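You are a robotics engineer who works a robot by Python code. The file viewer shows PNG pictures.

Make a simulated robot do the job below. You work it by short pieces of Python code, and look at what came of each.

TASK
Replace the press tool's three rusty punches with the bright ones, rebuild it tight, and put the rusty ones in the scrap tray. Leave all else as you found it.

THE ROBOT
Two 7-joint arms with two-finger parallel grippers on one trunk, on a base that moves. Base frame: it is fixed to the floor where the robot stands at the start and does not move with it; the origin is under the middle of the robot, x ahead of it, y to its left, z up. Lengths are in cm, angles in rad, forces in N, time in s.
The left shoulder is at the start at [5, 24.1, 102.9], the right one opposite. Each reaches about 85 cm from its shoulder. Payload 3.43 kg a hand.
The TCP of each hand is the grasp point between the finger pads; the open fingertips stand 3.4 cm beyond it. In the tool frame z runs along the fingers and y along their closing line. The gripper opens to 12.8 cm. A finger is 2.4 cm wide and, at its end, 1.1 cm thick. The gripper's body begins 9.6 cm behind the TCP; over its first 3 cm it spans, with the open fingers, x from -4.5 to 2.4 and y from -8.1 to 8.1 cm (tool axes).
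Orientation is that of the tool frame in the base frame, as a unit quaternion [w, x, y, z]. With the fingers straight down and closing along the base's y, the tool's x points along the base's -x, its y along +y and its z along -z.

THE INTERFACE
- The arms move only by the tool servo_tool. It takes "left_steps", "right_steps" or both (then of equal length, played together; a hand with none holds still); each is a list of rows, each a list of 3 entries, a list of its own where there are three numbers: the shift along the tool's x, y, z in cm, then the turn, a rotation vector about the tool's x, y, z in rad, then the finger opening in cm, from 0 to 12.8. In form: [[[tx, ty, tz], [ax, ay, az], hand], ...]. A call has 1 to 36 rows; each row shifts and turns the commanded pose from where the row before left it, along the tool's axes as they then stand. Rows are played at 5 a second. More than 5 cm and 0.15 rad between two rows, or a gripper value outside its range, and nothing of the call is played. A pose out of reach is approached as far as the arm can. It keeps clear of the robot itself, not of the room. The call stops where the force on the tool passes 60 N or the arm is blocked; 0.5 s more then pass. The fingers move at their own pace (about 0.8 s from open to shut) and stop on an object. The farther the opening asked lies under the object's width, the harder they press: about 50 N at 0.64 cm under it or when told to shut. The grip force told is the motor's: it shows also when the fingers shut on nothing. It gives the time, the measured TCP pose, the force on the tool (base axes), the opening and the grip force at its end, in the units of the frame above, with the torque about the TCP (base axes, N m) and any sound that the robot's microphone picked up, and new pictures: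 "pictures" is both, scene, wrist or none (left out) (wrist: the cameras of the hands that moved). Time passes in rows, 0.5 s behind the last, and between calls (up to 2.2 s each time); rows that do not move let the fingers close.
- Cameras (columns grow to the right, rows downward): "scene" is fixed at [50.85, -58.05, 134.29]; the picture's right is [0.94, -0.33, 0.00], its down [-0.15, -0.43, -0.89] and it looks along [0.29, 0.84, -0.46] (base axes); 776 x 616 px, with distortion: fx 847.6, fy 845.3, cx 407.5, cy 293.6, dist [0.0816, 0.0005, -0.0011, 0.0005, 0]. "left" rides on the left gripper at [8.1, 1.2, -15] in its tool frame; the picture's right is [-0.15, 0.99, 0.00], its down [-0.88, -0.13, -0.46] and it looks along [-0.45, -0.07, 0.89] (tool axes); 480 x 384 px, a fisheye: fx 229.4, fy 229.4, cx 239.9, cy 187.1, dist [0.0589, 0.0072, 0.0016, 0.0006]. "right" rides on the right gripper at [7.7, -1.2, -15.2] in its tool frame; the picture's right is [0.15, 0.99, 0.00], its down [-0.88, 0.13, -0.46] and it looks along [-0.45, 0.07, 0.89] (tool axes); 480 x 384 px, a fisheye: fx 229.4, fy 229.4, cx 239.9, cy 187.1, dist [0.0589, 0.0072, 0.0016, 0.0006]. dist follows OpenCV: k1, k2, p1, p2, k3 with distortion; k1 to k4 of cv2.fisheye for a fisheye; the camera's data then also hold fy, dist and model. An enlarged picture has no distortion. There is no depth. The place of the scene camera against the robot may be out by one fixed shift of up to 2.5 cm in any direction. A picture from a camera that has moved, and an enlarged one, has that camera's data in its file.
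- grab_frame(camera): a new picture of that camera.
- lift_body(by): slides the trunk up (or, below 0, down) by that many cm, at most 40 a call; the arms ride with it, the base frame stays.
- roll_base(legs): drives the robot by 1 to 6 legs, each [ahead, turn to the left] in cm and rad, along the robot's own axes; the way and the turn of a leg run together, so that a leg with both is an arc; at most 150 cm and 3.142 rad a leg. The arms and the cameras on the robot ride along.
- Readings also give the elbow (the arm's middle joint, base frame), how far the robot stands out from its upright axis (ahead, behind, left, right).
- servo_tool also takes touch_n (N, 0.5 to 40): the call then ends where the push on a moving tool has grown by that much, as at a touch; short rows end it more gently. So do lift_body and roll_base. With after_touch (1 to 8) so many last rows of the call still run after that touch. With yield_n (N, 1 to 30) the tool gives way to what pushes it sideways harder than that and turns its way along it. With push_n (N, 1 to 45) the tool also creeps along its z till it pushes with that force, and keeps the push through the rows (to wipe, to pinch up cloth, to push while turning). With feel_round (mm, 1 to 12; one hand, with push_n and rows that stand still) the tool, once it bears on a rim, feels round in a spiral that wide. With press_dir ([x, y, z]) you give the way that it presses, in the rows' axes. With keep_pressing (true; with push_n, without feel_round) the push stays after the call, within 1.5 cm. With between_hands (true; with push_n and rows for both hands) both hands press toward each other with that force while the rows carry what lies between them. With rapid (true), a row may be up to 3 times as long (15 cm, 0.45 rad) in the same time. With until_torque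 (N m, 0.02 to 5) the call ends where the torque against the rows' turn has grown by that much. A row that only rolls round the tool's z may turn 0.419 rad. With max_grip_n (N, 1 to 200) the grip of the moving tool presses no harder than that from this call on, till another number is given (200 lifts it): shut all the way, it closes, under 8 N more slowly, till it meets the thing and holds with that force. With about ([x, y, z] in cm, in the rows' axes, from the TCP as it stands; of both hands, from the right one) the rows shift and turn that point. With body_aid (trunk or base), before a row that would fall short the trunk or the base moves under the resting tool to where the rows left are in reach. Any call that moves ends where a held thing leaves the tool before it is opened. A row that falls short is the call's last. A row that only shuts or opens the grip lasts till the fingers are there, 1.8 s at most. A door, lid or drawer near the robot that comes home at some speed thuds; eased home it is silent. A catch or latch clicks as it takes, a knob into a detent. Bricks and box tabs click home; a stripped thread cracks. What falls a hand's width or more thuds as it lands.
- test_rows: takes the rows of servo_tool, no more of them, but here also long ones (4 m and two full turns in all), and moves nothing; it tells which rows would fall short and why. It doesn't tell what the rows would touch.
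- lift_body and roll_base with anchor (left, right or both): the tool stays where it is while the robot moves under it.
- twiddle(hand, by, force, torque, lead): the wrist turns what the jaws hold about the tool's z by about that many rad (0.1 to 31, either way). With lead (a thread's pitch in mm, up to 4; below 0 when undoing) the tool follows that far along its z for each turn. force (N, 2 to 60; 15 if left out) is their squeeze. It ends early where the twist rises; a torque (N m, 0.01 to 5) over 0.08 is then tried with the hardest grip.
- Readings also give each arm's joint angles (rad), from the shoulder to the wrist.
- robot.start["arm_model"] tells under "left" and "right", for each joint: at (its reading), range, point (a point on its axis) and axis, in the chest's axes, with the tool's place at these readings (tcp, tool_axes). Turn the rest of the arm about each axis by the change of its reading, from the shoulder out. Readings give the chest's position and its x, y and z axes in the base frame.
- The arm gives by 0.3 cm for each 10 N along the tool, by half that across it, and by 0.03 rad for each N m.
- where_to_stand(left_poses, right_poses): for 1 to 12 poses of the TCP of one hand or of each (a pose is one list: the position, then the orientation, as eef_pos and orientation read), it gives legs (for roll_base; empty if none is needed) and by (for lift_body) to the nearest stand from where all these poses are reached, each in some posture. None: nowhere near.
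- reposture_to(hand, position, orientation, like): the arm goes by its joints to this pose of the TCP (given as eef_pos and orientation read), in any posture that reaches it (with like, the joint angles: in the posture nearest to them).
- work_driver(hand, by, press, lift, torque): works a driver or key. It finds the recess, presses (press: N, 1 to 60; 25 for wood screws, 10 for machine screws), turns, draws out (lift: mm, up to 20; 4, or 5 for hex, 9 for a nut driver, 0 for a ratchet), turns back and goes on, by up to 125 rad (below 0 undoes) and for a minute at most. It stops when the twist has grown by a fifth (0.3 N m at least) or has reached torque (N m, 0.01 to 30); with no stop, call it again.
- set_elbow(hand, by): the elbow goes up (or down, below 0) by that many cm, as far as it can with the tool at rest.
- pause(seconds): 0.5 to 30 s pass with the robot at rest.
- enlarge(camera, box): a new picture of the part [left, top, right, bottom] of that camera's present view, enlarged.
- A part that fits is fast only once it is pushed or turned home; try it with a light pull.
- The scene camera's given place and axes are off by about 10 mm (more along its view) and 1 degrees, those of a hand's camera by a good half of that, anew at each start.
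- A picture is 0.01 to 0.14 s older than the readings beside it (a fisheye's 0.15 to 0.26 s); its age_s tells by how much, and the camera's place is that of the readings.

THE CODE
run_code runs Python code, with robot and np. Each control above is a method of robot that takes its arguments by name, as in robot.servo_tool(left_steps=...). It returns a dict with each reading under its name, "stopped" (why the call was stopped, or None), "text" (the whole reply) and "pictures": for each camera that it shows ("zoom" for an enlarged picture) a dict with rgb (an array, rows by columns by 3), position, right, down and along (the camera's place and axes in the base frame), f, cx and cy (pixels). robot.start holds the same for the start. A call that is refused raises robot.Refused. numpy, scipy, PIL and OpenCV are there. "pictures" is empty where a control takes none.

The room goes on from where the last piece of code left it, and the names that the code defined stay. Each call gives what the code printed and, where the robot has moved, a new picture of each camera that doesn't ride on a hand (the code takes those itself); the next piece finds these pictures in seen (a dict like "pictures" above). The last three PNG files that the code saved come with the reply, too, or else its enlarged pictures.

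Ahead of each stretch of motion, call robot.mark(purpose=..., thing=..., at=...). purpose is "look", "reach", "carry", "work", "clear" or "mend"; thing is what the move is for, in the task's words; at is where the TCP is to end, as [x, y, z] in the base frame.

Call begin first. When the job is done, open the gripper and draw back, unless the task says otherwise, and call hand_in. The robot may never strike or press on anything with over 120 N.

Request:
begin()

```text
The code runs in /workdir/runs/start0.
clock: 0.0
left_eef_pos: [44.64, 26.32, 109.03]
left_orientation: [0.0, -0.001, 1.0, 0.0]
left_wrist_force: [-0.7, -0.4, 0.0]
left_wrist_torque: [-0.06, -0.02, 0.0]
left_gripper_width: 12.79
left_grasp_force: 0.0
left_joint angles: [-0.49, 2.56, 0.827, 1.375, 2.386, -1.752, 0.531]
left_elbow: [19.05, 39.92, 125.67]
right_eef_pos: [41.78, -13.85, 114.71]
right_orientation: [-0.001, -0.001, 1.0, 0.0]
right_wrist_force: [0.8, -0.7, -0.9]
right_wrist_torque: [-0.04, 0.02, 0.02]
right_gripper_width: 12.82
right_grasp_force: 0.1
right_joint angles: [2.402, 0.405, -1.684, 1.234, -0.888, 2.011, -2.199]
right_elbow: [24.8, -34.43, 124.53]
trunk travel left (down, up): [-20.0, 20.1]
robot x, y, heading: [-0.04, 0.12, 0.005]
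stands out: [49.4, 28.0, 47.4, 41.1]
chest position: [0.11, 0.02, 102.83]
chest axes: [[1.0, 0.0, 0.0], [0.0, 1.0, 0.0], [0.0, 0.0, 1.0]]
at 0 s; pictures: scene
```

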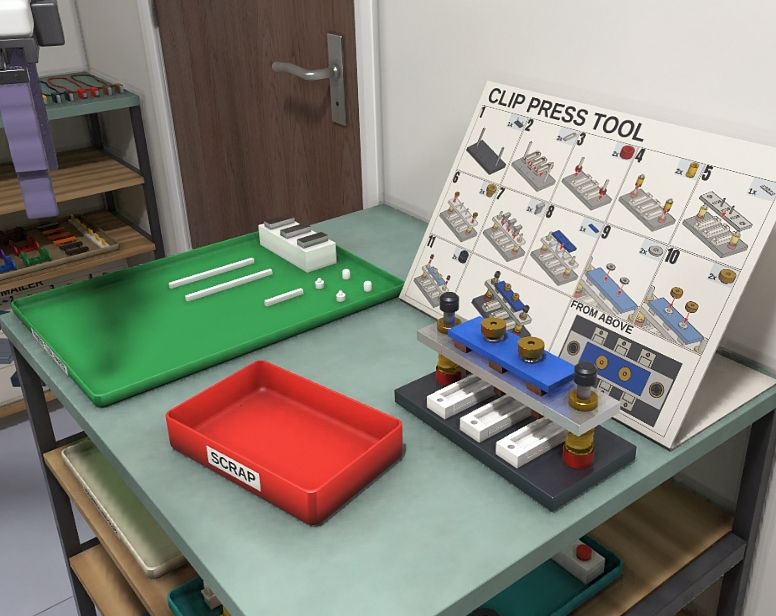

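```python
import numpy as np, cv2
from PIL import Image
print(robot.start.keys())
p=robot.start['pictures']
for k,v in p.items():
    print(k,{a:(b if a!='rgb' else b.shape) for a,b in v.items()})
z=robot.enlarge(camera='scene',box=[400,70,776,450])
Image.fromarray(z['pictures']['zoom']['rgb']).save('a.png')
print(z['pictures']['zoom']['rgb'].shape)
z=robot.enlarge(camera='scene',box=[385,280,645,520])
Image.fromarray(z['pictures']['zoom']['rgb']).save('b.png')
z=robot.enlarge(camera='scene',box=[150,195,410,345])
Image.fromarray(z['pictures']['zoom']['rgb']).save('c.png')
```

```text
dict_keys(['stopped', 'text', 'clock', 'left_eef_pos', 'left_orientation', 'left_wrist_force', 'left_wrist_torque', 'left_gripper_width', 'left_grasp_force', 'left_joint angles', 'left_elbow', 'right_eef_pos', 'right_orientation', 'right_wrist_force', 'right_wrist_torque', 'right_gripper_width', 'right_grasp_force', 'right_joint angles', 'right_elbow', 'trunk travel left (down, up)', 'robot x, y, heading', 'stands out', 'chest position', 'chest axes', 'pictures', 'arm_model'])
scene {'position': array([ 50.85, -58.05, 134.29]), 'right': array([ 0.9436, -0.3312,  0.    ]), 'down': array([-0.1514, -0.4314, -0.8893]), 'along': array([ 0.2946,  0.8391, -0.4572]), 'f': 847.6, 'cx': 407.5, 'cy': 293.6, 'fy': 845.3, 'dist': array([ 0.0816,  0.0005, -0.0011,  0.0005,  0.    ]), 'model': 'radial', 'age_s': 0.116, 'rgb': (616, 776, 3)}
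right {'position': array([ 34.1 , -15.01, 129.86]), 'right': array([-1.454e-01,  9.894e-01,  3.000e-04]), 'down': array([0.8805, 0.1293, 0.4559]), 'along': array([ 0.451 ,  0.0666, -0.89  ]), 'f': 229.4, 'cx': 239.9, 'cy': 187.1, 'fy': 229.4, 'dist': array([0.0589, 0.0072, 0.0016, 0.0006]), 'model': 'fisheye', 'age_s': 0.164, 'rgb': (384, 480, 3)}
left {'position': array([ 36.55,  27.43, 124.04]), 'right': array([ 1.468e-01,  9.892e-01, -8.000e-04]), 'down': array([ 0.8805, -0.1303,  0.4559]), 'along': array([ 0.4508, -0.0676, -0.89  ]), 'f': 229.4, 'cx': 239.9, 'cy': 187.1, 'fy': 229.4, 'dist': array([0.0589, 0.0072, 0.0016, 0.0006]), 'model': 'fisheye', 'age_s': 0.226, 'rgb': (384, 480, 3)}
(616, 776, 3)
at 0 s; pictures: a.png, b.png, c.png
```

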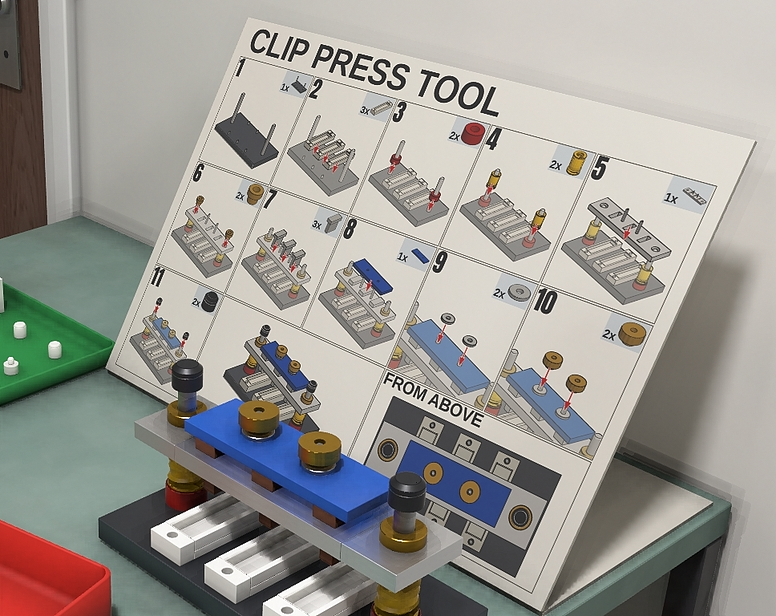

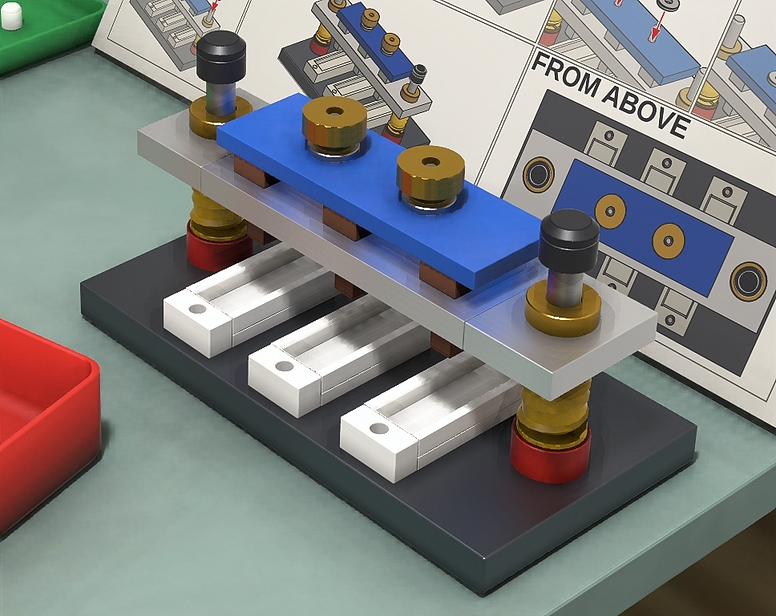

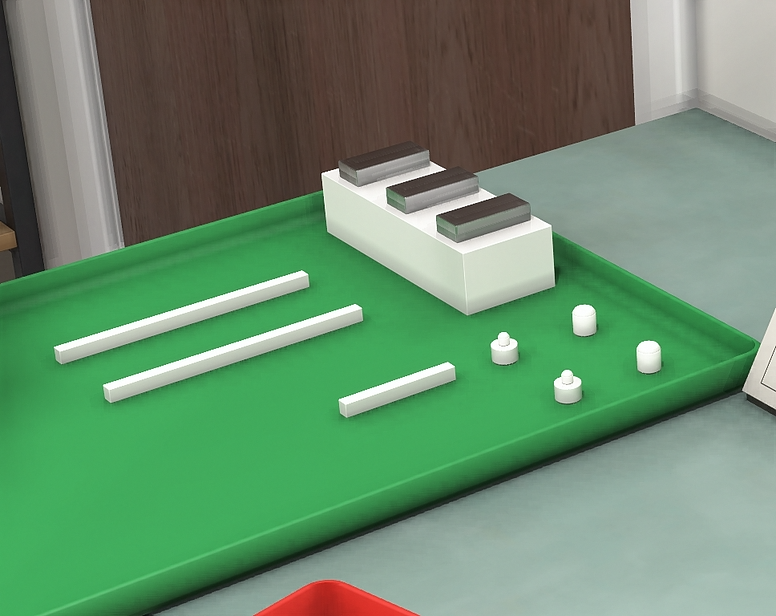

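```python
def zs(box,name,cam='scene'):
    z=robot.enlarge(camera=cam,box=box)
    Image.fromarray(z['pictures']['zoom']['rgb']).save(name)
    return z['pictures']['zoom']
zs([460,95,620,225],'a.png')
zs([600,135,776,275],'b.png')
zs([420,160,600,300],'c.png')
```

```text
at 0 s; pictures: a.png, b.png, c.png
```

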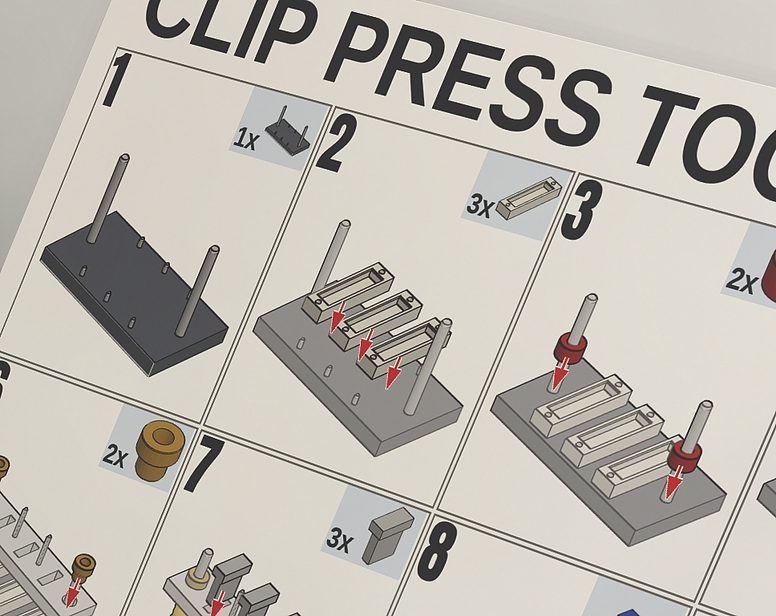

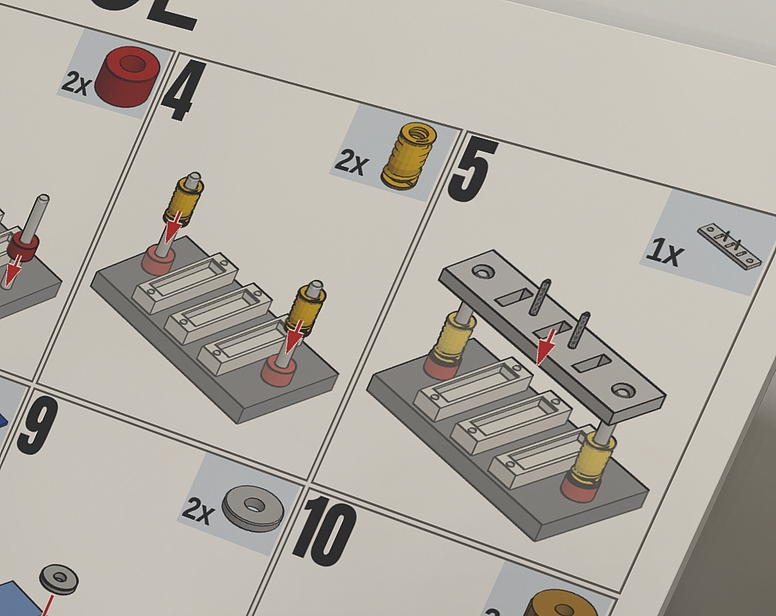

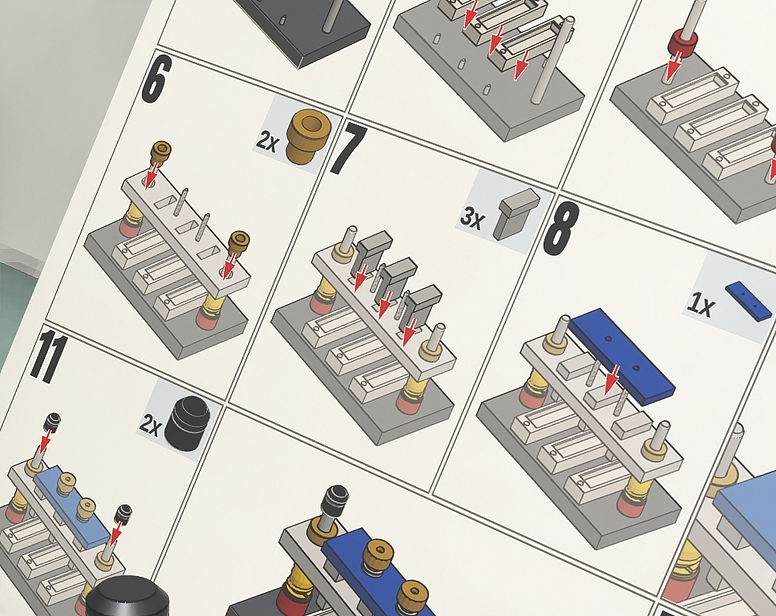

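```python
zs([570,225,730,355],'a.png')
for c in ['left','right']:
    g=robot.grab_frame(camera=c)
    Image.fromarray(g['pictures'][c]['rgb']).resize((960,768),Image.LANCZOS).save(c+'.png')
print(robot.start['arm_model'])
```

```text
{'left': {'at': [-0.49026, 2.56005, 0.82781, 1.37619, 2.38517, -1.75161, 0.53041], 'range': [[-1.15192, 2.96706], [-0.40143, 2.56563], [-2.56563, 2.56563], [0.03491, 2.51327], [-2.86234, 2.86234], [-2.00713, 2.00713], [-3.00197, 3.00197]], 'point': [[5.0, 17.67, 0.0], [5.0, 24.11, 0.0], [8.66, 29.22, 6.86], [18.77, 39.92, 22.93], [27.39, 36.46, 26.09], [44.7, 26.31, 29.77], [44.7, 26.31, 24.27]], 'axis': [[0.0, -1.0, 0.0], [0.8822, 0.0, -0.4709], [-0.3935, -0.5494, -0.7371], [0.4747, 0.5652, -0.6747], [-0.8485, 0.4975, -0.1802], [-0.5057, -0.8627, -0.0006], [-0.0007, -0.0003, 1.0]], 'slides': [False, False, False, False, False, False, False], 'tcp': [44.71, 26.31, 6.17], 'tool_axes': [[-1.0, -0.0002, -0.0007], [-0.0002, 1.0, 0.0003], [0.0007, 0.0003, -1.0]]}, 'right': {'at': [2.40157, 0.40474, -1.68354, 1.23447, -0.88855, 2.00992, -2.19877], 'range': [[-1.15192, 2.96706], [-0.40143, 2.56563], [-2.56563, 2.56563], [0.03491, 2.51327], [-2.86234, 2.86234], [-2.00713, 2.00713], [-3.00197, 3.00197]], 'point': [[5.0, -17.68, 0.0], [5.0, -24.12, 0.0], [10.76, -27.78, 6.31], [24.91, -34.5, 21.47], [30.95, -28.81, 26.69], [41.81, -13.88, 35.37], [41.81, -13.88, 29.87]], 'axis': [[0.0, -1.0, 0.0], [0.7385, 0.0, -0.6742], [0.6198, -0.3938, 0.6788], [-0.704, 0.1034, 0.7027], [0.532, 0.7322, 0.4252], [-0.8091, 0.5877, 0.0002], [-0.0002, 0.0002, -1.0]], 'slides': [False, False, False, False, False, False, False], 'tcp': [41.8, -13.87, 11.77], 'tool_axes': [[-1.0, 0.0003, 0.0002], [0.0003, 1.0, 0.0002], [-0.0002, 0.0002, -1.0]]}}
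at 0 s; pictures: a.png, left.png, right.png
```

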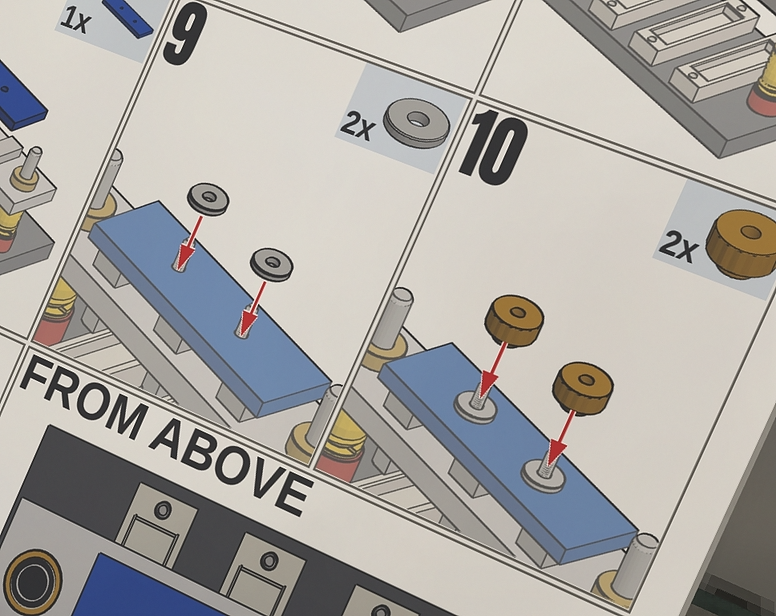

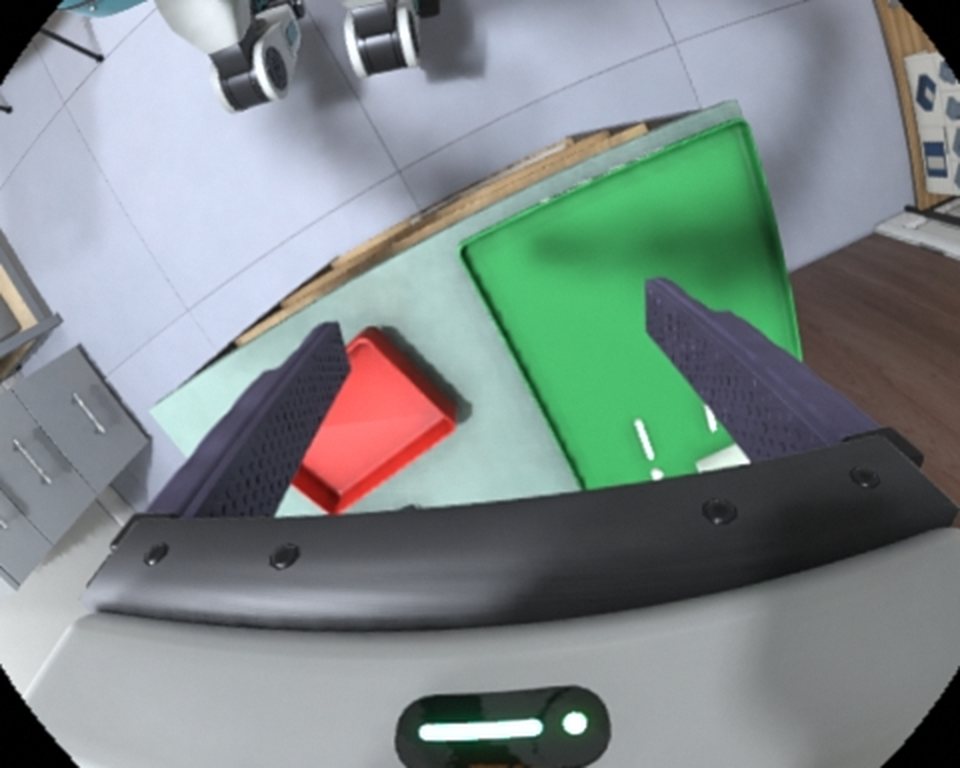

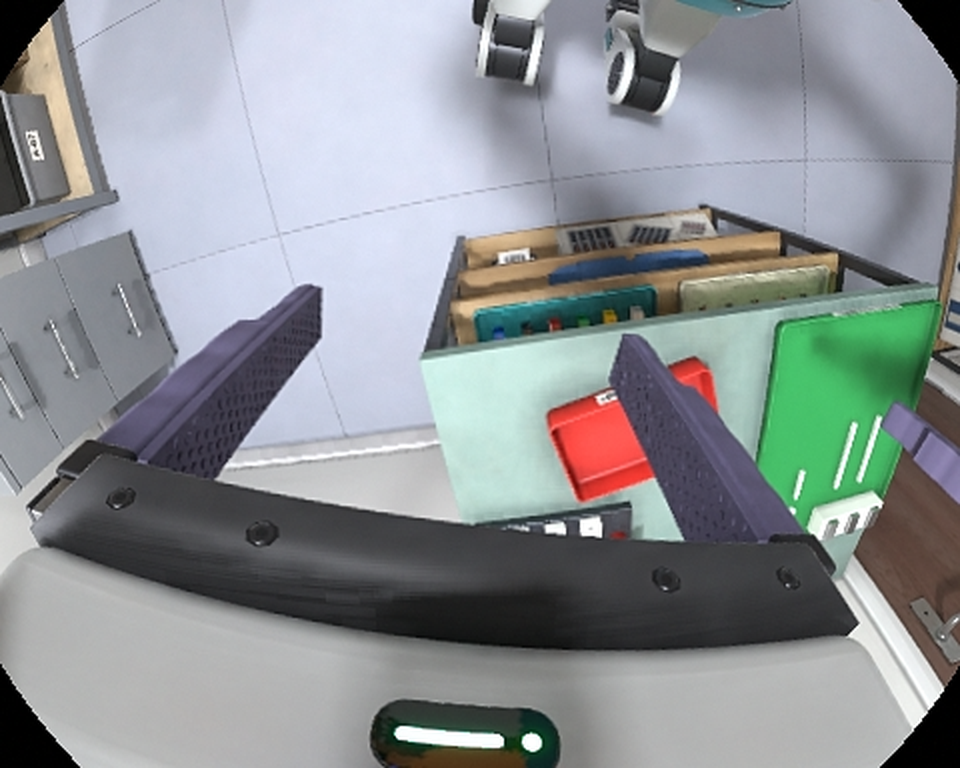

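```python
za=zs([440,290,570,393],'a.png')
zb=zs([245,205,385,316],'b.png')
zc=zs([500,330,630,433],'c.png')
print({a:(b if a!='rgb' else b.shape) for a,b in za.items()})
```

```text
{'position': array([ 50.85, -58.05, 134.29]), 'right': array([ 0.9436, -0.3312,  0.    ]), 'down': array([-0.1514, -0.4314, -0.8893]), 'along': array([ 0.2946,  0.8391, -0.4572]), 'f': 5057.2, 'cx': -192.3, 'cy': 21.3, 'age_s': 0.116, 'rgb': (616, 776, 3)}
at 0 s; pictures: a.png, b.png, c.png
```

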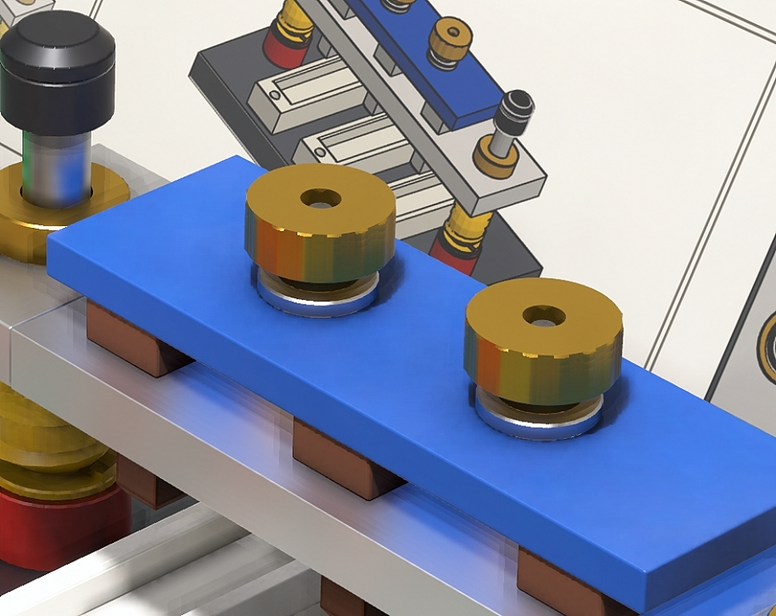

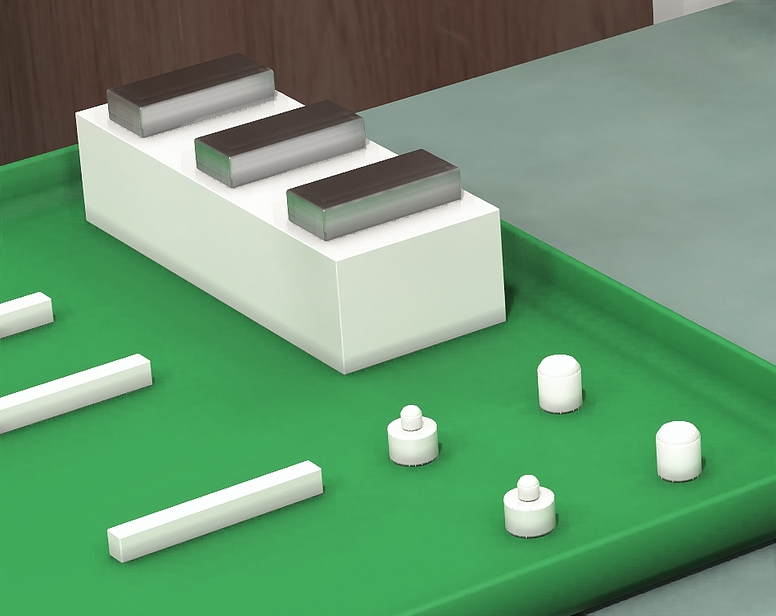

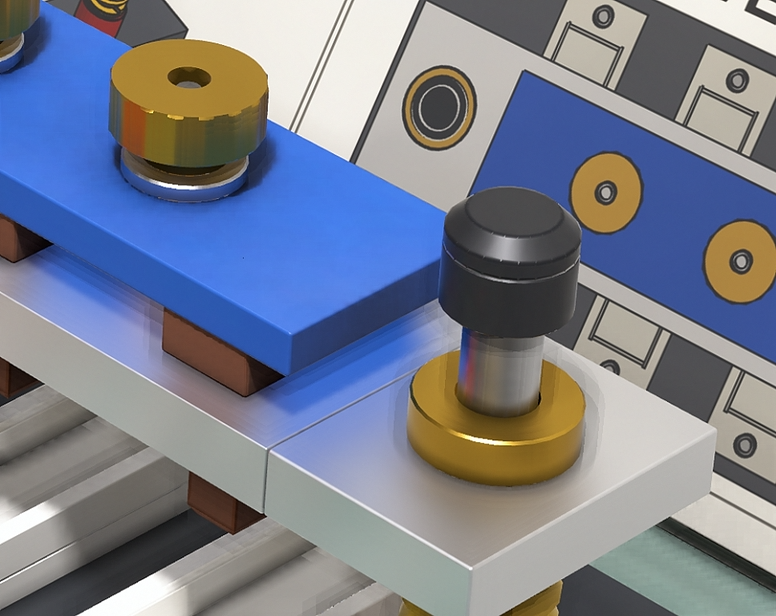

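```python
def ray(c,u,v):
    f=c['f']; fy=c.get('fy',f)
    x=(u-c['cx'])/f; y=(v-c['cy'])/fy
    m=c.get('model',None)
    if m=='radial':
        q=cv2.undistortPoints(np.array([[[x,y]]],float),np.eye(3),np.array(c['dist'],float))[0,0]; x,y=q
    elif m=='fisheye':
        q=cv2.fisheye.undistortPoints(np.array([[[x,y]]],float),np.eye(3),np.array(c['dist'],float))[0,0]; x,y=q
    d=np.array(c['right'])*x+np.array(c['down'])*y+np.array(c['along'])
    return np.array(c['position'],float),d/np.linalg.norm(d)
def proj(c,P):
    P=np.atleast_2d(np.array(P,float))-np.array(c['position'])
    Q=np.stack([P@np.array(c['right']),P@np.array(c['down']),P@np.array(c['along'])],1)
    f=c['f']; fy=c.get('fy',f); m=c.get('model',None)
    K=np.array([[f,0,c['cx']],[0,fy,c['cy']],[0,0,1]],float)
    if m=='radial':
        return cv2.projectPoints(Q,np.zeros(3),np.zeros(3),K,np.array(c['dist'],float))[0][:,0]
    if m=='fisheye':
        return cv2.fisheye.projectPoints(Q[None],np.zeros(3),np.zeros(3),K,np.array(c['dist'],float))[0][0]
    return np.stack([Q[:,0]/Q[:,2]*f+c['cx'],Q[:,1]/Q[:,2]*fy+c['cy']],1)
def onz(c,u,v,z):
    o,d=ray(c,u,v); return o+d*(z-o[2])/d[2]
def tri(*obs):
    A=np.zeros((3,3));b=np.zeros(3);R=[]
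    for c,u,v in obs:
        o,d=ray(c,u,v);M=np.eye(3)-np.outer(d,d);A+=M;b+=M@o;R.append((o,M))
    P=np.linalg.solve(A,b)
    return P,[float(np.linalg.norm(M@(P-o))) for o,M in R]
np.set_printoptions(precision=3,suppress=True,linewidth=160)
S0=robot.start['pictures']['scene'];L0=robot.start['pictures']['left'];R0=robot.start['pictures']['right']
r1=zs([360,190,480,290],'a.png','right')
r2=zs([220,180,350,285],'b.png','right')
l1=zs([290,180,390,260],'c.png','left')
for c in (r1,r2,l1): print({a:(b if a!='rgb' else b.shape) for a,b in c.items()})
```

```text
{'position': array([ 34.1 , -15.01, 129.86]), 'right': array([-0.145,  0.989,  0.   ]), 'down': array([0.88 , 0.129, 0.456]), 'along': array([ 0.451,  0.067, -0.89 ]), 'f': 452.6, 'cx': -256.5, 'cy': 79.0, 'age_s': 0.164, 'rgb': (480, 480, 3)}
{'position': array([ 34.1 , -15.01, 129.86]), 'right': array([-0.145,  0.989,  0.   ]), 'down': array([0.88 , 0.129, 0.456]), 'along': array([ 0.451,  0.067, -0.89 ]), 'f': 758.6, 'cx': 69.1, 'cy': 69.7, 'age_s': 0.164, 'rgb': (480, 480, 3)}
{'position': array([ 36.55,  27.43, 124.04]), 'right': array([ 0.147,  0.989, -0.001]), 'down': array([ 0.88 , -0.13 ,  0.456]), 'along': array([ 0.451, -0.068, -0.89 ]), 'f': 881.3, 'cx': -195.3, 'cy': 91.3, 'age_s': 0.226, 'rgb': (480, 480, 3)}
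at 0 s; pictures: a.png, b.png, c.png
```

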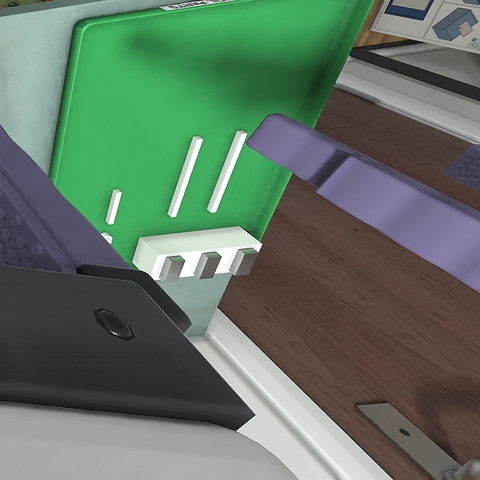

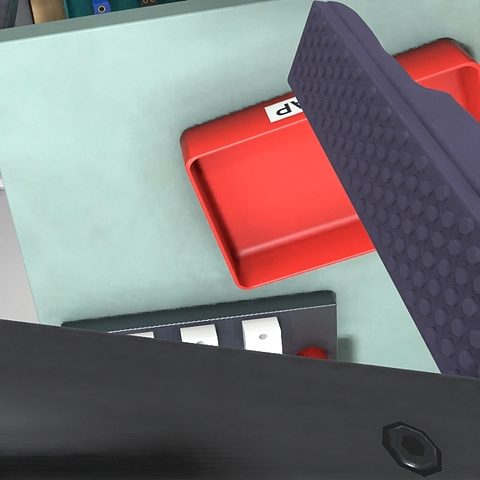

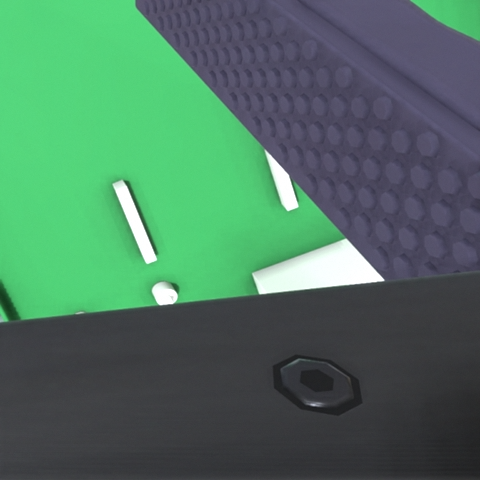

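```python
print('bar near',tri((zb,115,529),(l1,119,183),(r1,118,190)), tri((l1,119,183),(r1,118,190)))
print('blk bottom',tri((zb,345,374),(l1,252,273),(r1,137,237)), tri((l1,252,273),(r1,137,237)))
print('base corner',tri((S0,395,392),(r2,335,303)))
print('die hole',tri((S0,451,400.5),(r2,262.5,336.5)))
print('table corner',tri((R0,423/2,357/2),(L0,150/2,411/2)))
print('table corner L',tri((R0,938/2,284/2),(L0,737/2,100/2)))
print('green corner',tri((R0,778/2,322/2),(L0,462/2,247/2),(S0,100,398)), tri((R0,778/2,322/2),(L0,462/2,247/2)))
```

```text
bar near (array([66.244, 40.555, 82.807]), [0.36767400395166205, 0.5463303062461531, 0.8708946127552687]) (array([67.067, 41.138, 81.867]), [0.6184876657561533, 0.618487665756159])
blk bottom (array([73.962, 48.387, 82.338]), [0.7274223328139421, 0.5451642512752773, 1.1739280277874182]) (array([75.815, 49.826, 80.71 ]), [0.6049830401472208, 0.6049830401472243])
base corner (array([74.154, 12.061, 84.903]), [0.13749327437684816, 0.1374932743768597])
die hole (array([78.28 ,  7.233, 85.629]), [0.233130203411374, 0.23313020341138996])
table corner (array([ 57.206, -18.271,  81.582]), [0.08325599486564529, 0.08325599486566941])
table corner L (array([33.857, 51.552, 82.167]), [0.5170303351796601, 0.5170303351796501])
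green corner (array([45.108, 24.42 , 82.403]), [0.604511373102993, 0.5796808983832864, 0.2758993995496165]) (array([45.2  , 24.494, 81.775]), [0.5339017841508537, 0.5339017841508493])
at 0 s; pictures: none, as the robot has not moved
```

```python
zt=82.0
for n,(u,v) in dict(tabFL=(0,317),tabBR=(776,385),tabR=(440,616),tabF=(228,616),tabBL=(383,203),boardR=(672,449),boardL=(399,299),baseN=(548,513),baseL=(396,402),baseR=(635,459),scrapN=(316,527),scrapL=(171,452)).items():
    print(n,onz(S0,u,v,zt))
for n,(u,v) in dict(blk_b1=(345,374),blk_b2=(505,321),blk_b3=(87,220),w1=(413,455),w2=(530,527),p1=(560,404),p2=(679,472),bar_a=(123,561),bar_b=(324,492)).items():
    print(n,onz(zb,u,v,zt+0.3))
print(onz(za,320,198,93.5),onz(za,543,316,93.5))
```

```text
tabFL [33.978 48.76  82.   ]
tabBR [115.463   3.655  82.   ]
tabR [ 68.867 -14.275  82.   ]
tabF [53.524 -8.79  82.   ]
tabBL [91.808 71.203 82.   ]
boardR [98.011 -2.454 82.   ]
boardL [82.952 36.804 82.   ]
baseN [82.144 -6.754 82.   ]
baseL [74.874 14.124 82.   ]
baseR [93.711 -2.652 82.   ]
scrapN [62.168 -1.662 82.   ]
scrapL [51.295 13.388 82.   ]
blk_b1 [73.203 48.199 82.3  ]
blk_b2 [77.877 49.925 82.3  ]
blk_b3 [68.8   59.987 82.3  ]
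w1 [73.718 43.164 82.3  ]
w2 [75.421 38.52  82.3  ]
p1 [77.901 44.713 82.3  ]
p2 [79.624 40.113 82.3  ]
bar_a [65.918 40.027 82.3  ]
bar_b [71.197 41.939 82.3  ]
[83.004  7.986 93.5  ] [84.745  3.317 93.5  ]
at 0 s; pictures: none, as the robot has not moved
```

```python
from scipy.spatial.transform import Rotation as Rot
def q_of(R):
    x,y,z,w=Rot.from_matrix(R).as_quat(); return [w,x,y,z]
def R_of(q):
    return Rot.from_quat([q[1],q[2],q[3],q[0]]).as_matrix()
Rdown=np.array([[-1,0,0],[0,1,0],[0,0,-1]],float)
def Rz(a): return Rot.from_rotvec([0,0,a]).as_matrix()
def Rd(a): return Rz(a)@Rdown
print('wheels',tri((L0,125,42),(R0,255,27)),tri((L0,191,24),(R0,320,43)))
h=0.335
def P(p,R): return [float(x) for x in list(p)+q_of(R)]
nuts=[P((83,8,93),Rd(h)),P((84.7,3.3,93),Rd(h))]
pun=[P((74.7,51.3,87),Rd(h)),P((72,58.8,87),Rd(h))]
for kw in [dict(right_poses=nuts),dict(left_poses=nuts),dict(left_poses=pun),dict(right_poses=pun),dict(right_poses=nuts,left_poses=pun),dict(left_poses=nuts+pun),dict(right_poses=nuts+pun)]:
    try:
        r=robot.where_to_stand(**kw); print(list(kw),r['text'])
    except Exception as e: print(e)
a=zs([200,0,420,110],'a.png','right'); b=zs([60,0,280,110],'b.png','left')
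```

```text
wheels (array([ 14.38 , -12.268,  37.751]), [0.09902986118380414, 0.09902986118380497]) (array([14.745, 13.325, 37.448]), [0.24903607407324418, 0.24903607407323358])
['right_poses'] legs: [[0.0, 0.464], [16.77, 0.0], [0.0, 0.583]]
by: 0.0
['left_poses'] legs: [[0.0, -0.321], [23.72, 0.0], [0.0, -0.202]]
by: 0.0
['left_poses'] legs: [[0.0, 0.785], [21.21, 0.0], [0.0, -1.309]]
by: 0.0
['right_poses'] legs: [[0.0, 1.304], [85.51, 0.0], [0.0, -1.304]]
by: 0.0
['right_poses', 'left_poses'] legs: None
by: None
['left_poses'] legs: [[0.0, 0.785], [21.21, 0.0], [0.0, -1.833]]
by: 10.0
['right_poses'] legs: [[0.0, 0.785], [21.21, 0.0], [0.0, 0.785]]
by: 10.0
at 0 s; pictures: scene, a.png, b.png
```

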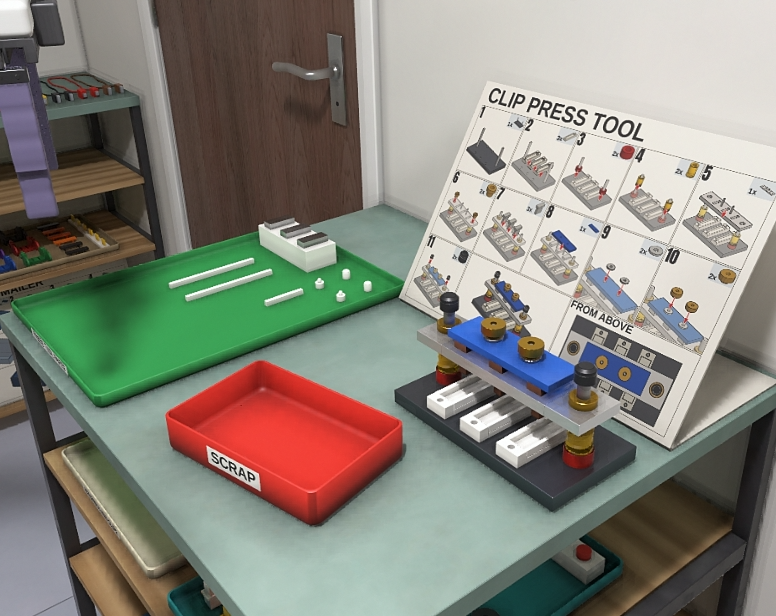

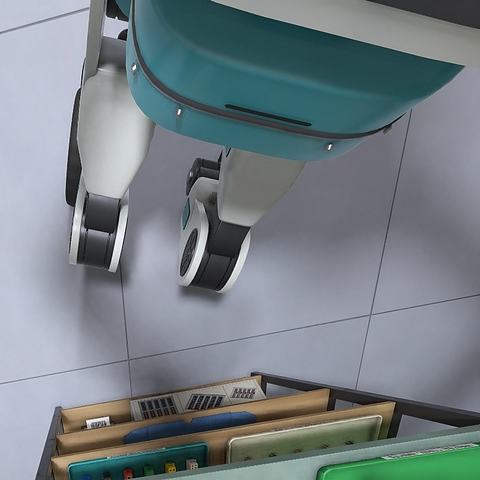

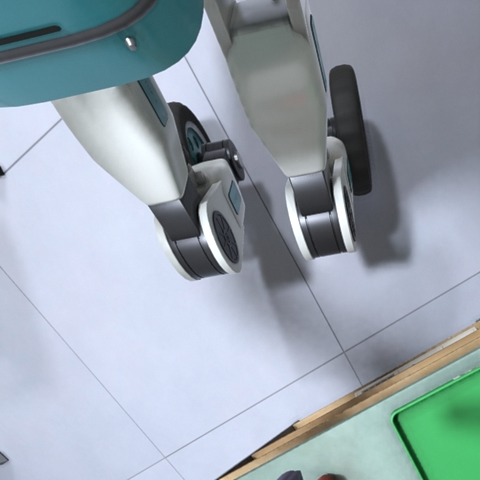

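```python
nv=np.array([np.cos(h),np.sin(h),0]);tv=np.array([-np.sin(h),np.cos(h),0]);ez=np.array([0,0,1.])
def nt(p): p=np.array(p); return np.array([p@nv,p@tv,p[2]])
def W(n,t,z): return n*nv+t*tv+z*ez
for n,(u,v) in dict(door1=(795,272),door2=(875,230),sk=(905,207),sk2=(955,215)).items(): print(n,nt(onz(L0,u/2,v/2,0)))
for n,(u,v) in dict(skR1=(220,452),skR2=(435,430),cab=(175,352),leg1=(458,238),leg2=(702,208)).items(): print(n,nt(onz(R0,u/2,v/2,0)))
print('handle',tri((S0,338,70),(R0,945/2,635/2)))
print('knee front',tri((a,96,268),(b,220,278)),tri((a,203,291),(b,333,257)))
AM=robot.start['arm_model']
def fk(side,q):
    m=AM[side]; T=np.eye(4); pts=[]
    for i in range(7):
        ax=np.array(m['axis'][i]); ax=ax/np.linalg.norm(ax); p=np.array(m['point'][i])
        pts.append(T[:3,:3]@p+T[:3,3])
        R=Rot.from_rotvec(ax*(q[i]-m['at'][i])).as_matrix()
        A=np.eye(4);A[:3,:3]=R;A[:3,3]=p-R@p
        T=T@A
    Rt=np.array(m['tool_axes']).T
    return T[:3,:3]@np.array(m['tcp'])+T[:3,3],T[:3,:3]@Rt,np.array(pts)
from scipy.optimize import least_squares
def ik(side,p,R,q0,w=0.3):
    rg=np.array(AM[side]['range'])
    def f(q):
        pp,RR,_=fk(side,q)
        return np.r_[pp-p,30*Rot.from_matrix(RR@R.T).as_rotvec(),w*(q-q0)]
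    s=least_squares(f,np.clip(q0,rg[:,0]+.02,rg[:,1]-.02),bounds=(rg[:,0]+.01,rg[:,1]-.01))
    return s.x,np.linalg.norm(s.fun[:6])
for e in (0.035,0.3,0.5,0.7,0.9,1.2):
    q=np.array(AM['right']['at']);q[3]=e
    pts=fk('right',q)[2];print(e,np.linalg.norm(pts[5]-pts[1]))
zs([0,0,130,230],'a.png'); zs([0,290,130,400],'b.png'); zs([330,140,480,260],'c.png','right');
```

```text
door1 [113.651  88.364   0.   ]
door2 [112.717 123.234   0.   ]
sk [109.954 138.441   0.   ]
sk2 [121.844 164.388  -0.   ]
skR1 [ 107.001 -143.537    0.   ]
skR2 [110.765 -56.897   0.   ]
cab [  63.787 -141.637    0.   ]
leg1 [ 49.054 -35.773   0.   ]
leg2 [51.1   36.424  0.   ]
handle (array([ 86.395,  76.909, 104.341]), [0.8471402557222409, 0.8471402557222242])
knee front (array([ 18.922, -11.599,  34.933]), [0.06570718511977353, 0.06570718511976803]) (array([19.493, 14.052, 36.126]), [0.3916635948021664, 0.3916635948021631])
0.035 61.062403259551964
0.3 60.915129142204314
0.5 60.09622795330423
0.7 58.677037524052075
0.9 56.67175084514538
1.2 52.610320270278606
at 0 s; pictures: a.png, b.png, c.png
```

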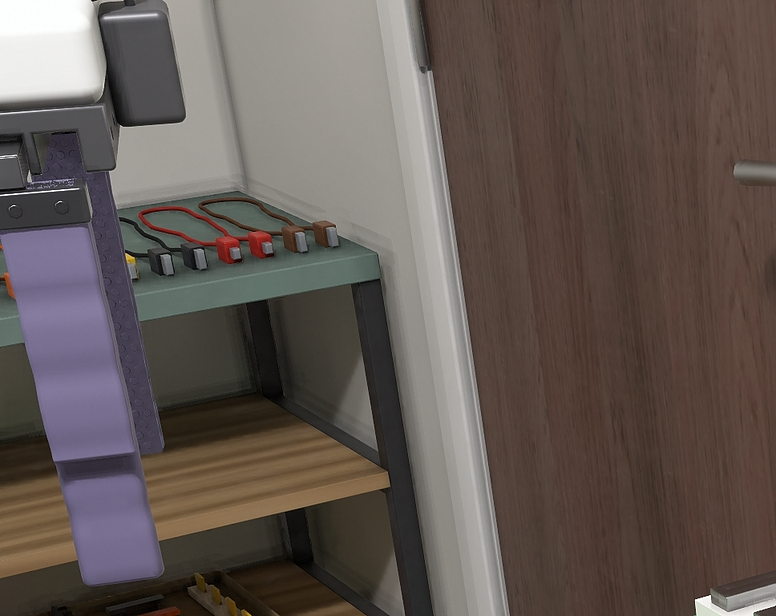

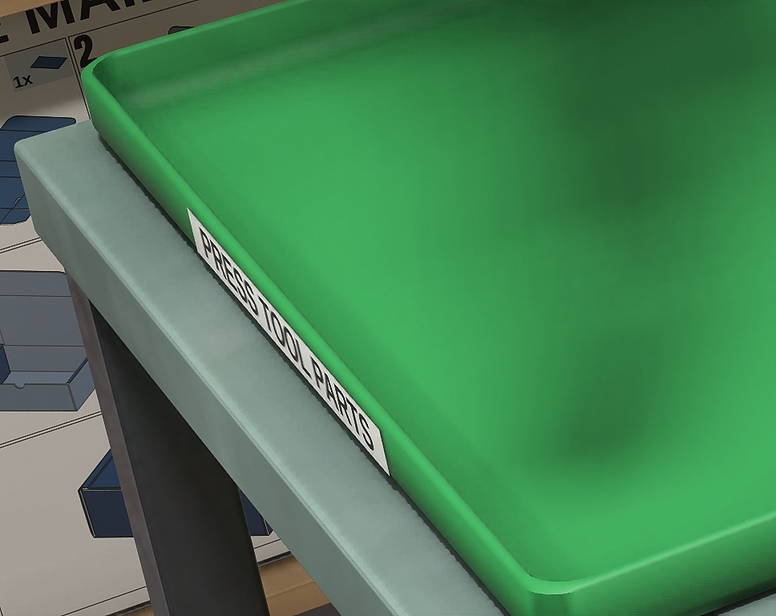

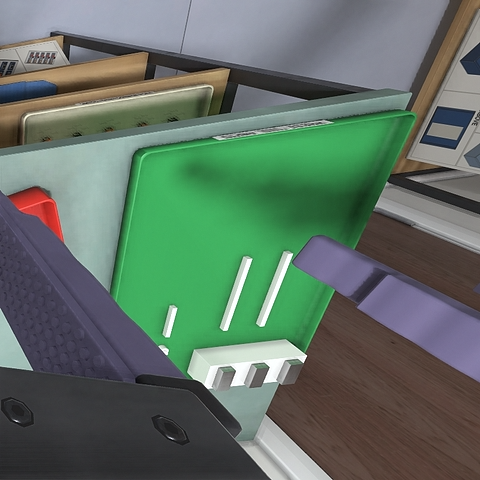

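```python
print('wheel L',onz(b,345,66,12),onz(b,365,192,12),'knee L',onz(b,355,250,37),onz(b,310,258,37))
print('knee R',onz(a,69,262,37),onz(a,115,270,37), 'wheel R',onz(a,66,200,12),onz(a,77,90,12))
def sim(n0,t0,phi,dz):
    C=W(n0,t0,102.83+dz); Rb=Rz(h+phi)
    q=np.array(AM['right']['at'])
    p0,Ra,_=fk('right',q); pw=C+Rb@p0; yaw=h+phi
    wps=[('nutL',W(81,-19.8,103),h-np.pi/2),('nutR',W(81,-24.7,95),h-np.pi/2),('slotR',W(81,-27.3,93),h-np.pi/2),('slotRup',W(81,-27.3,103),h-np.pi/2),('table',W(78,-2,85.6),h-np.pi/2),('scrap',W(60,-13,88),h-np.pi/2),('punUp',W(87.3,32,98),h-np.pi/2),('pun',W(87.3,32,88.5),h-np.pi/2),('back',W(81,-17,103),h-np.pi/2)]
    for nm,p1,y1 in wps:
        for s in np.linspace(0,1,9)[1:]:
            p=pw+(p1-pw)*s; y=yaw+(y1-yaw)*s
            q,e=ik('right',Rb.T@(p-C),Rb.T@Rd(y),q)
        pw,yaw=p1,y1
        print(nm,q,round(e,3),'elbow',nt(C+Rb@fk('right',q)[2][3]))
for args in [(19,19.5,0.8,13),(19,17,0.95,13)]:
    print(args); sim(*args)
```

```text
wheel L [-18.971  21.57   12.   ] [ 2.553 21.662 12.   ] knee L [18.792 19.034 37.   ] [18.726  9.393 37.   ]
knee R [ 19.111 -17.888  37.   ] [19.057 -7.343 37.   ] wheel R [  1.816 -21.366  12.   ] [-18.521 -21.518  12.   ]
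(19, 19.5, 0.8, 13)
nutL [ 2.957  1.52  -2.445  0.546 -1.982  1.997 -1.834] 8.273 elbow [ 63.368 -13.785 118.345]
nutR [ 1.852  2.054 -1.542  1.261 -1.784  1.794 -1.589] 0.0 elbow [ 51.686 -22.205 112.37 ]
slotR [ 1.859  2.055 -1.591  1.164 -1.789  1.732 -1.678] 0.0 elbow [ 51.698 -22.178 112.189]
slotRup [ 1.741  1.957 -1.208  1.09  -1.89   1.994 -1.719] 0.001 elbow [ 53.973 -21.338 114.84 ]
table [ 1.861  1.946 -1.974  1.861 -1.71   1.476 -0.827] 0.001 elbow [ 54.69  -20.748 112.315]
scrap [ 0.554  2.556 -1.649  2.31  -1.217  0.548 -1.253] 0.119 elbow [ 44.122 -16.247 136.777]
punUp [-0.956  2.556  0.436  1.085 -0.73   1.254 -0.715] 0.007 elbow [ 67.277  10.99  129.513]
pun [-1.134  2.551  0.434  1.097 -0.747  1.067 -0.706] 0.0 elbow [ 68.753  12.337 125.285]
back [ 0.469  2.299 -1.053  1.438 -0.85   1.294 -1.544] 0.002 elbow [ 51.743 -16.284 133.519]
(19, 17, 0.95, 13)
nutL [ 2.957  1.395 -1.681  0.045 -2.852  1.978 -2.149] 9.743 elbow [ 66.99   -9.24  123.032]
nutR [ 2.957  1.555 -1.727  0.045 -2.852  1.798 -2.181] 8.688 elbow [ 67.16  -10.356 118.199]
slotR [ 1.632  1.681 -0.809  0.045 -2.391  1.738 -2.271] 6.891 elbow [ 65.525 -12.652 117.085]
slotRup [ 0.564  1.785 -0.158  0.045 -1.977  1.891 -2.265] 6.1 elbow [ 65.242 -11.997 122.192]
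table [-1.066  0.923  1.153  1.925 -1.85   1.669 -0.865] 0.001 elbow [ 53.987 -19.946 106.784]
scrap [-1.142  0.186  1.509  2.337 -1.869  1.874 -1.272] 0.001 elbow [ 31.904 -19.664 103.199]
punUp [-1.142  2.141  1.063  1.211 -1.309  1.523 -0.475] 0.004 elbow [ 71.854   6.205 122.519]
pun [-1.142  2.23   0.682  1.222 -1.112  1.179 -0.52 ] 0.001 elbow [ 71.783   8.529 122.726]
back [-1.142  0.935  1.755  1.563 -1.863  1.997 -1.366] 4.192 elbow [ 53.786 -20.72  109.168]
at 0 s; pictures: none, as the robot has not moved
```

```python
robot.mark(purpose='reach',thing='press tool',at=[41.8,-13.9,127.7])
r=robot.lift_body(by=13)
print(r['text'])
a=zs([200,0,420,130],'a.png','right'); b=zs([60,0,280,130],'b.png','left')
```

```text
clock: 2.1
left_eef_pos: [44.7, 26.29, 121.91]
left_orientation: [0.0, -0.001, 1.0, 0.0]
left_wrist_force: [0.2, -0.2, 0.7]
left_wrist_torque: [-0.01, 0.01, -0.02]
left_gripper_width: 12.79
left_grasp_force: 0.0
left_joint angles: [-0.492, 2.559, 0.829, 1.377, 2.384, -1.751, 0.532]
left_elbow: [18.68, 39.71, 138.62]
right_eef_pos: [41.86, -13.92, 127.52]
right_orientation: [-0.001, 0.0, 1.0, 0.0]
right_wrist_force: [-0.5, -0.5, -0.6]
right_wrist_torque: [0.03, 0.0, -0.01]
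right_gripper_width: 12.82
right_grasp_force: 0.0
right_joint angles: [2.398, 0.407, -1.681, 1.236, -0.89, 2.011, -2.197]
right_elbow: [25.03, -34.55, 137.3]
trunk travel left (down, up): [-33.0, 7.1]
robot x, y, heading: [-0.04, 0.12, 0.005]
stands out: [49.4, 28.0, 47.4, 41.2]
chest position: [-0.06, 0.02, 115.8]
chest axes: [[1.0, 0.0, -0.0002], [0.0, 1.0, 0.0], [0.0002, 0.0, 1.0]]
at 2 s; pictures: scene, a.png, b.png
```

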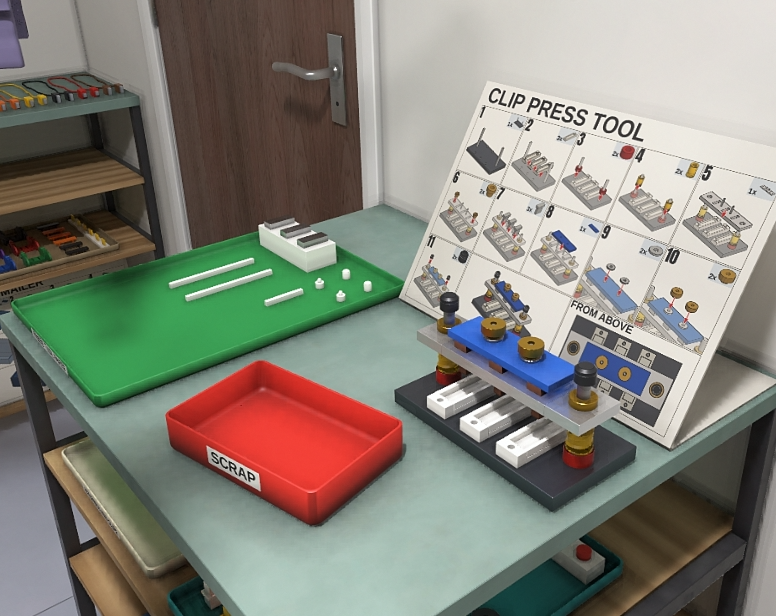

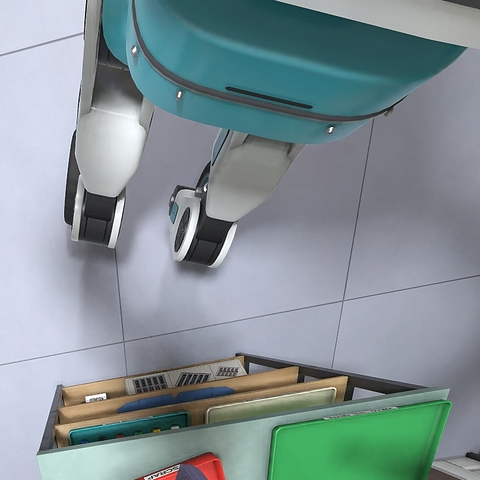

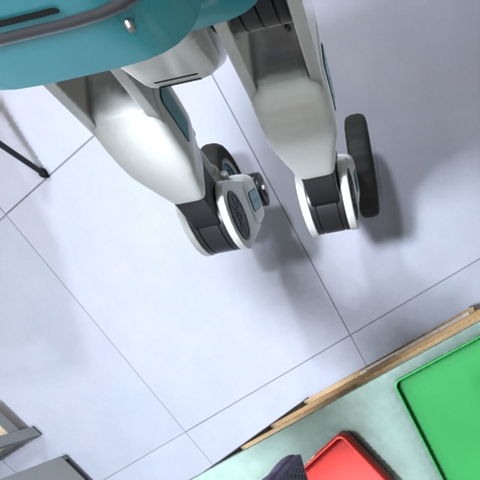

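```python
print('knee',tri((a,94,244),(b,228,251)),tri((a,198,265),(b,335,231)))
print('led',tri((a,331,129),(b,128,24)))
print('thigh',tri((a,226,220),(b,316,176)))
print('tab',nt(tri((a,38,453),(R0,423/2,357/2))[0]), nt(onz(a,38,453,82)),nt(onz(a,449,389,82)))
rg=np.array(AM['right']['range'])
def ikm(p,R,q0):
    mid=rg.mean(1);hw=(rg[:,1]-rg[:,0])/2
    def f(q):
        pp,RR,_=fk('right',q)
        return np.r_[pp-p,30*Rot.from_matrix(RR@R.T).as_rotvec(),0.15*((q-mid)/hw)**3]
    s=least_squares(f,q0,bounds=(rg[:,0]+.01,rg[:,1]-.01))
    return s.x,np.linalg.norm(s.fun[:6])
def sim(n0,t0,phi,dz):
    C=W(n0,t0,102.83+dz); Rb=Rz(h+phi)
    q=np.array([2.0,0.5,-1.5,1.2,-1.,1.6,-1.5])
    for nm,p1 in [('nutR',W(81,-24.7,95.7)),('slotR',W(81,-27.3,93)),('slotRup',W(81,-27.3,101)),('table',W(78,-2,85.6)),('scrap',W(60,-13,90)),('punUp',W(87.3,32,96)),('pun',W(87.3,32,89))]:
        q,e=ikm(Rb.T@(p1-C),Rb.T@Rd(h-np.pi/2),q)
        print('  ',nm,q,round(e,3),'elbow',nt(C+Rb@fk('right',q)[2][3]))
for args in [(22,24,0.5,13),(22,22,0.6,13),(24,25,0.4,13)]:
    print(args); sim(*args)
```

```text
knee (array([ 15.868, -12.205,  39.752]), [0.2537595357121907, 0.25375953571219434]) (array([16.54 , 14.103, 42.261]), [0.42517868913449736, 0.42517868913450024])
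led (array([12.599,  8.418, 95.593]), [0.3719737656963024, 0.3719737656963091])
thigh (array([10.178, 14.172, 53.481]), [0.23161547844483626, 0.23161547844484284])
tab [ 47.443 -35.783  83.089] [ 47.802 -35.995  82.   ] [49.742 37.334 82.   ]
(22, 24, 0.5, 13)
   nutR [ 0.138  1.952 -0.63   1.204 -1.027  1.298 -1.663] 0.0 elbow [ 52.105 -20.329 126.392]
   slotR [ 0.106  1.894 -0.658  1.11  -1.017  1.265 -1.746] 0.0 elbow [ 52.804 -20.601 124.623]
   slotRup [ 0.086  2.01  -0.573  1.06  -0.952  1.414 -1.781] 0.0 elbow [ 52.171 -19.505 128.122]
   table [-0.409  1.855 -0.029  1.793 -1.391  1.082 -0.838] 0.001 elbow [ 56.856 -18.366 122.969]
   scrap [ 0.985  2.32  -1.415  2.296 -1.456  1.102 -1.091] 0.002 elbow [ 35.247 -23.653 126.948]
   punUp [ 1.724  0.455 -1.766  0.935 -1.385  1.551 -0.606] 0.0 elbow [ 68.591   8.453 119.823]
   pun [ 1.575  0.46  -1.71   0.938 -1.486  1.462 -0.598] 0.0 elbow [ 68.85    8.447 115.671]
(22, 22, 0.6, 13)
   nutR [ 0.463  2.027 -0.976  1.305 -1.033  1.269 -1.634] 0.0 elbow [ 52.207 -21.162 127.222]
   slotR [ 0.447  1.981 -1.051  1.217 -0.994  1.217 -1.726] 0.0 elbow [ 53.077 -21.246 125.976]
   slotRup [ 0.406  2.075 -0.896  1.17  -0.969  1.392 -1.746] 0.0 elbow [ 52.011 -20.503 128.812]
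   table [ 0.068  1.841 -0.519  1.871 -1.421  1.073 -0.79 ] 0.0 elbow [ 57.783 -19.261 123.263]
   scrap [ 0.987  2.461 -1.499  2.353 -1.452  1.042 -1.094] 0.002 elbow [ 35.964 -23.183 128.529]
   punUp [ 1.738  0.588 -1.772  1.046 -1.396  1.548 -0.529] 0.0 elbow [ 70.466   7.079 119.921]
   pun [ 1.581  0.593 -1.711  1.049 -1.496  1.458 -0.52 ] 0.0 elbow [ 70.735   7.104 115.812]
(24, 25, 0.4, 13)
   nutR [-0.08   1.93  -0.348  1.225 -1.071  1.317 -1.632] 0.0 elbow [ 51.877 -21.169 125.913]
   slotR [-0.138  1.868 -0.333  1.133 -1.084  1.292 -1.708] 0.0 elbow [ 52.411 -21.564 123.952]
   slotRup [-0.099  1.998 -0.325  1.084 -0.989  1.426 -1.752] 0.0 elbow [ 51.937 -20.296 127.85 ]
   table [-0.645  2.005  0.148  1.799 -1.307  0.987 -0.847] 0.001 elbow [ 57.728 -17.325 125.283]
   scrap [ 0.939  2.229 -1.331  2.309 -1.469  1.119 -1.068] 0.001 elbow [ 35.306 -24.321 126.5  ]
   punUp [ 1.723  0.339 -1.766  0.918 -1.37   1.545 -0.608] 0.0 elbow [ 68.557   8.481 119.975]
   pun [ 1.577  0.343 -1.716  0.921 -1.479  1.46  -0.598] 0.0 elbow [ 68.839   8.463 115.72 ]
at 2 s; pictures: none, as the robot has not moved
```

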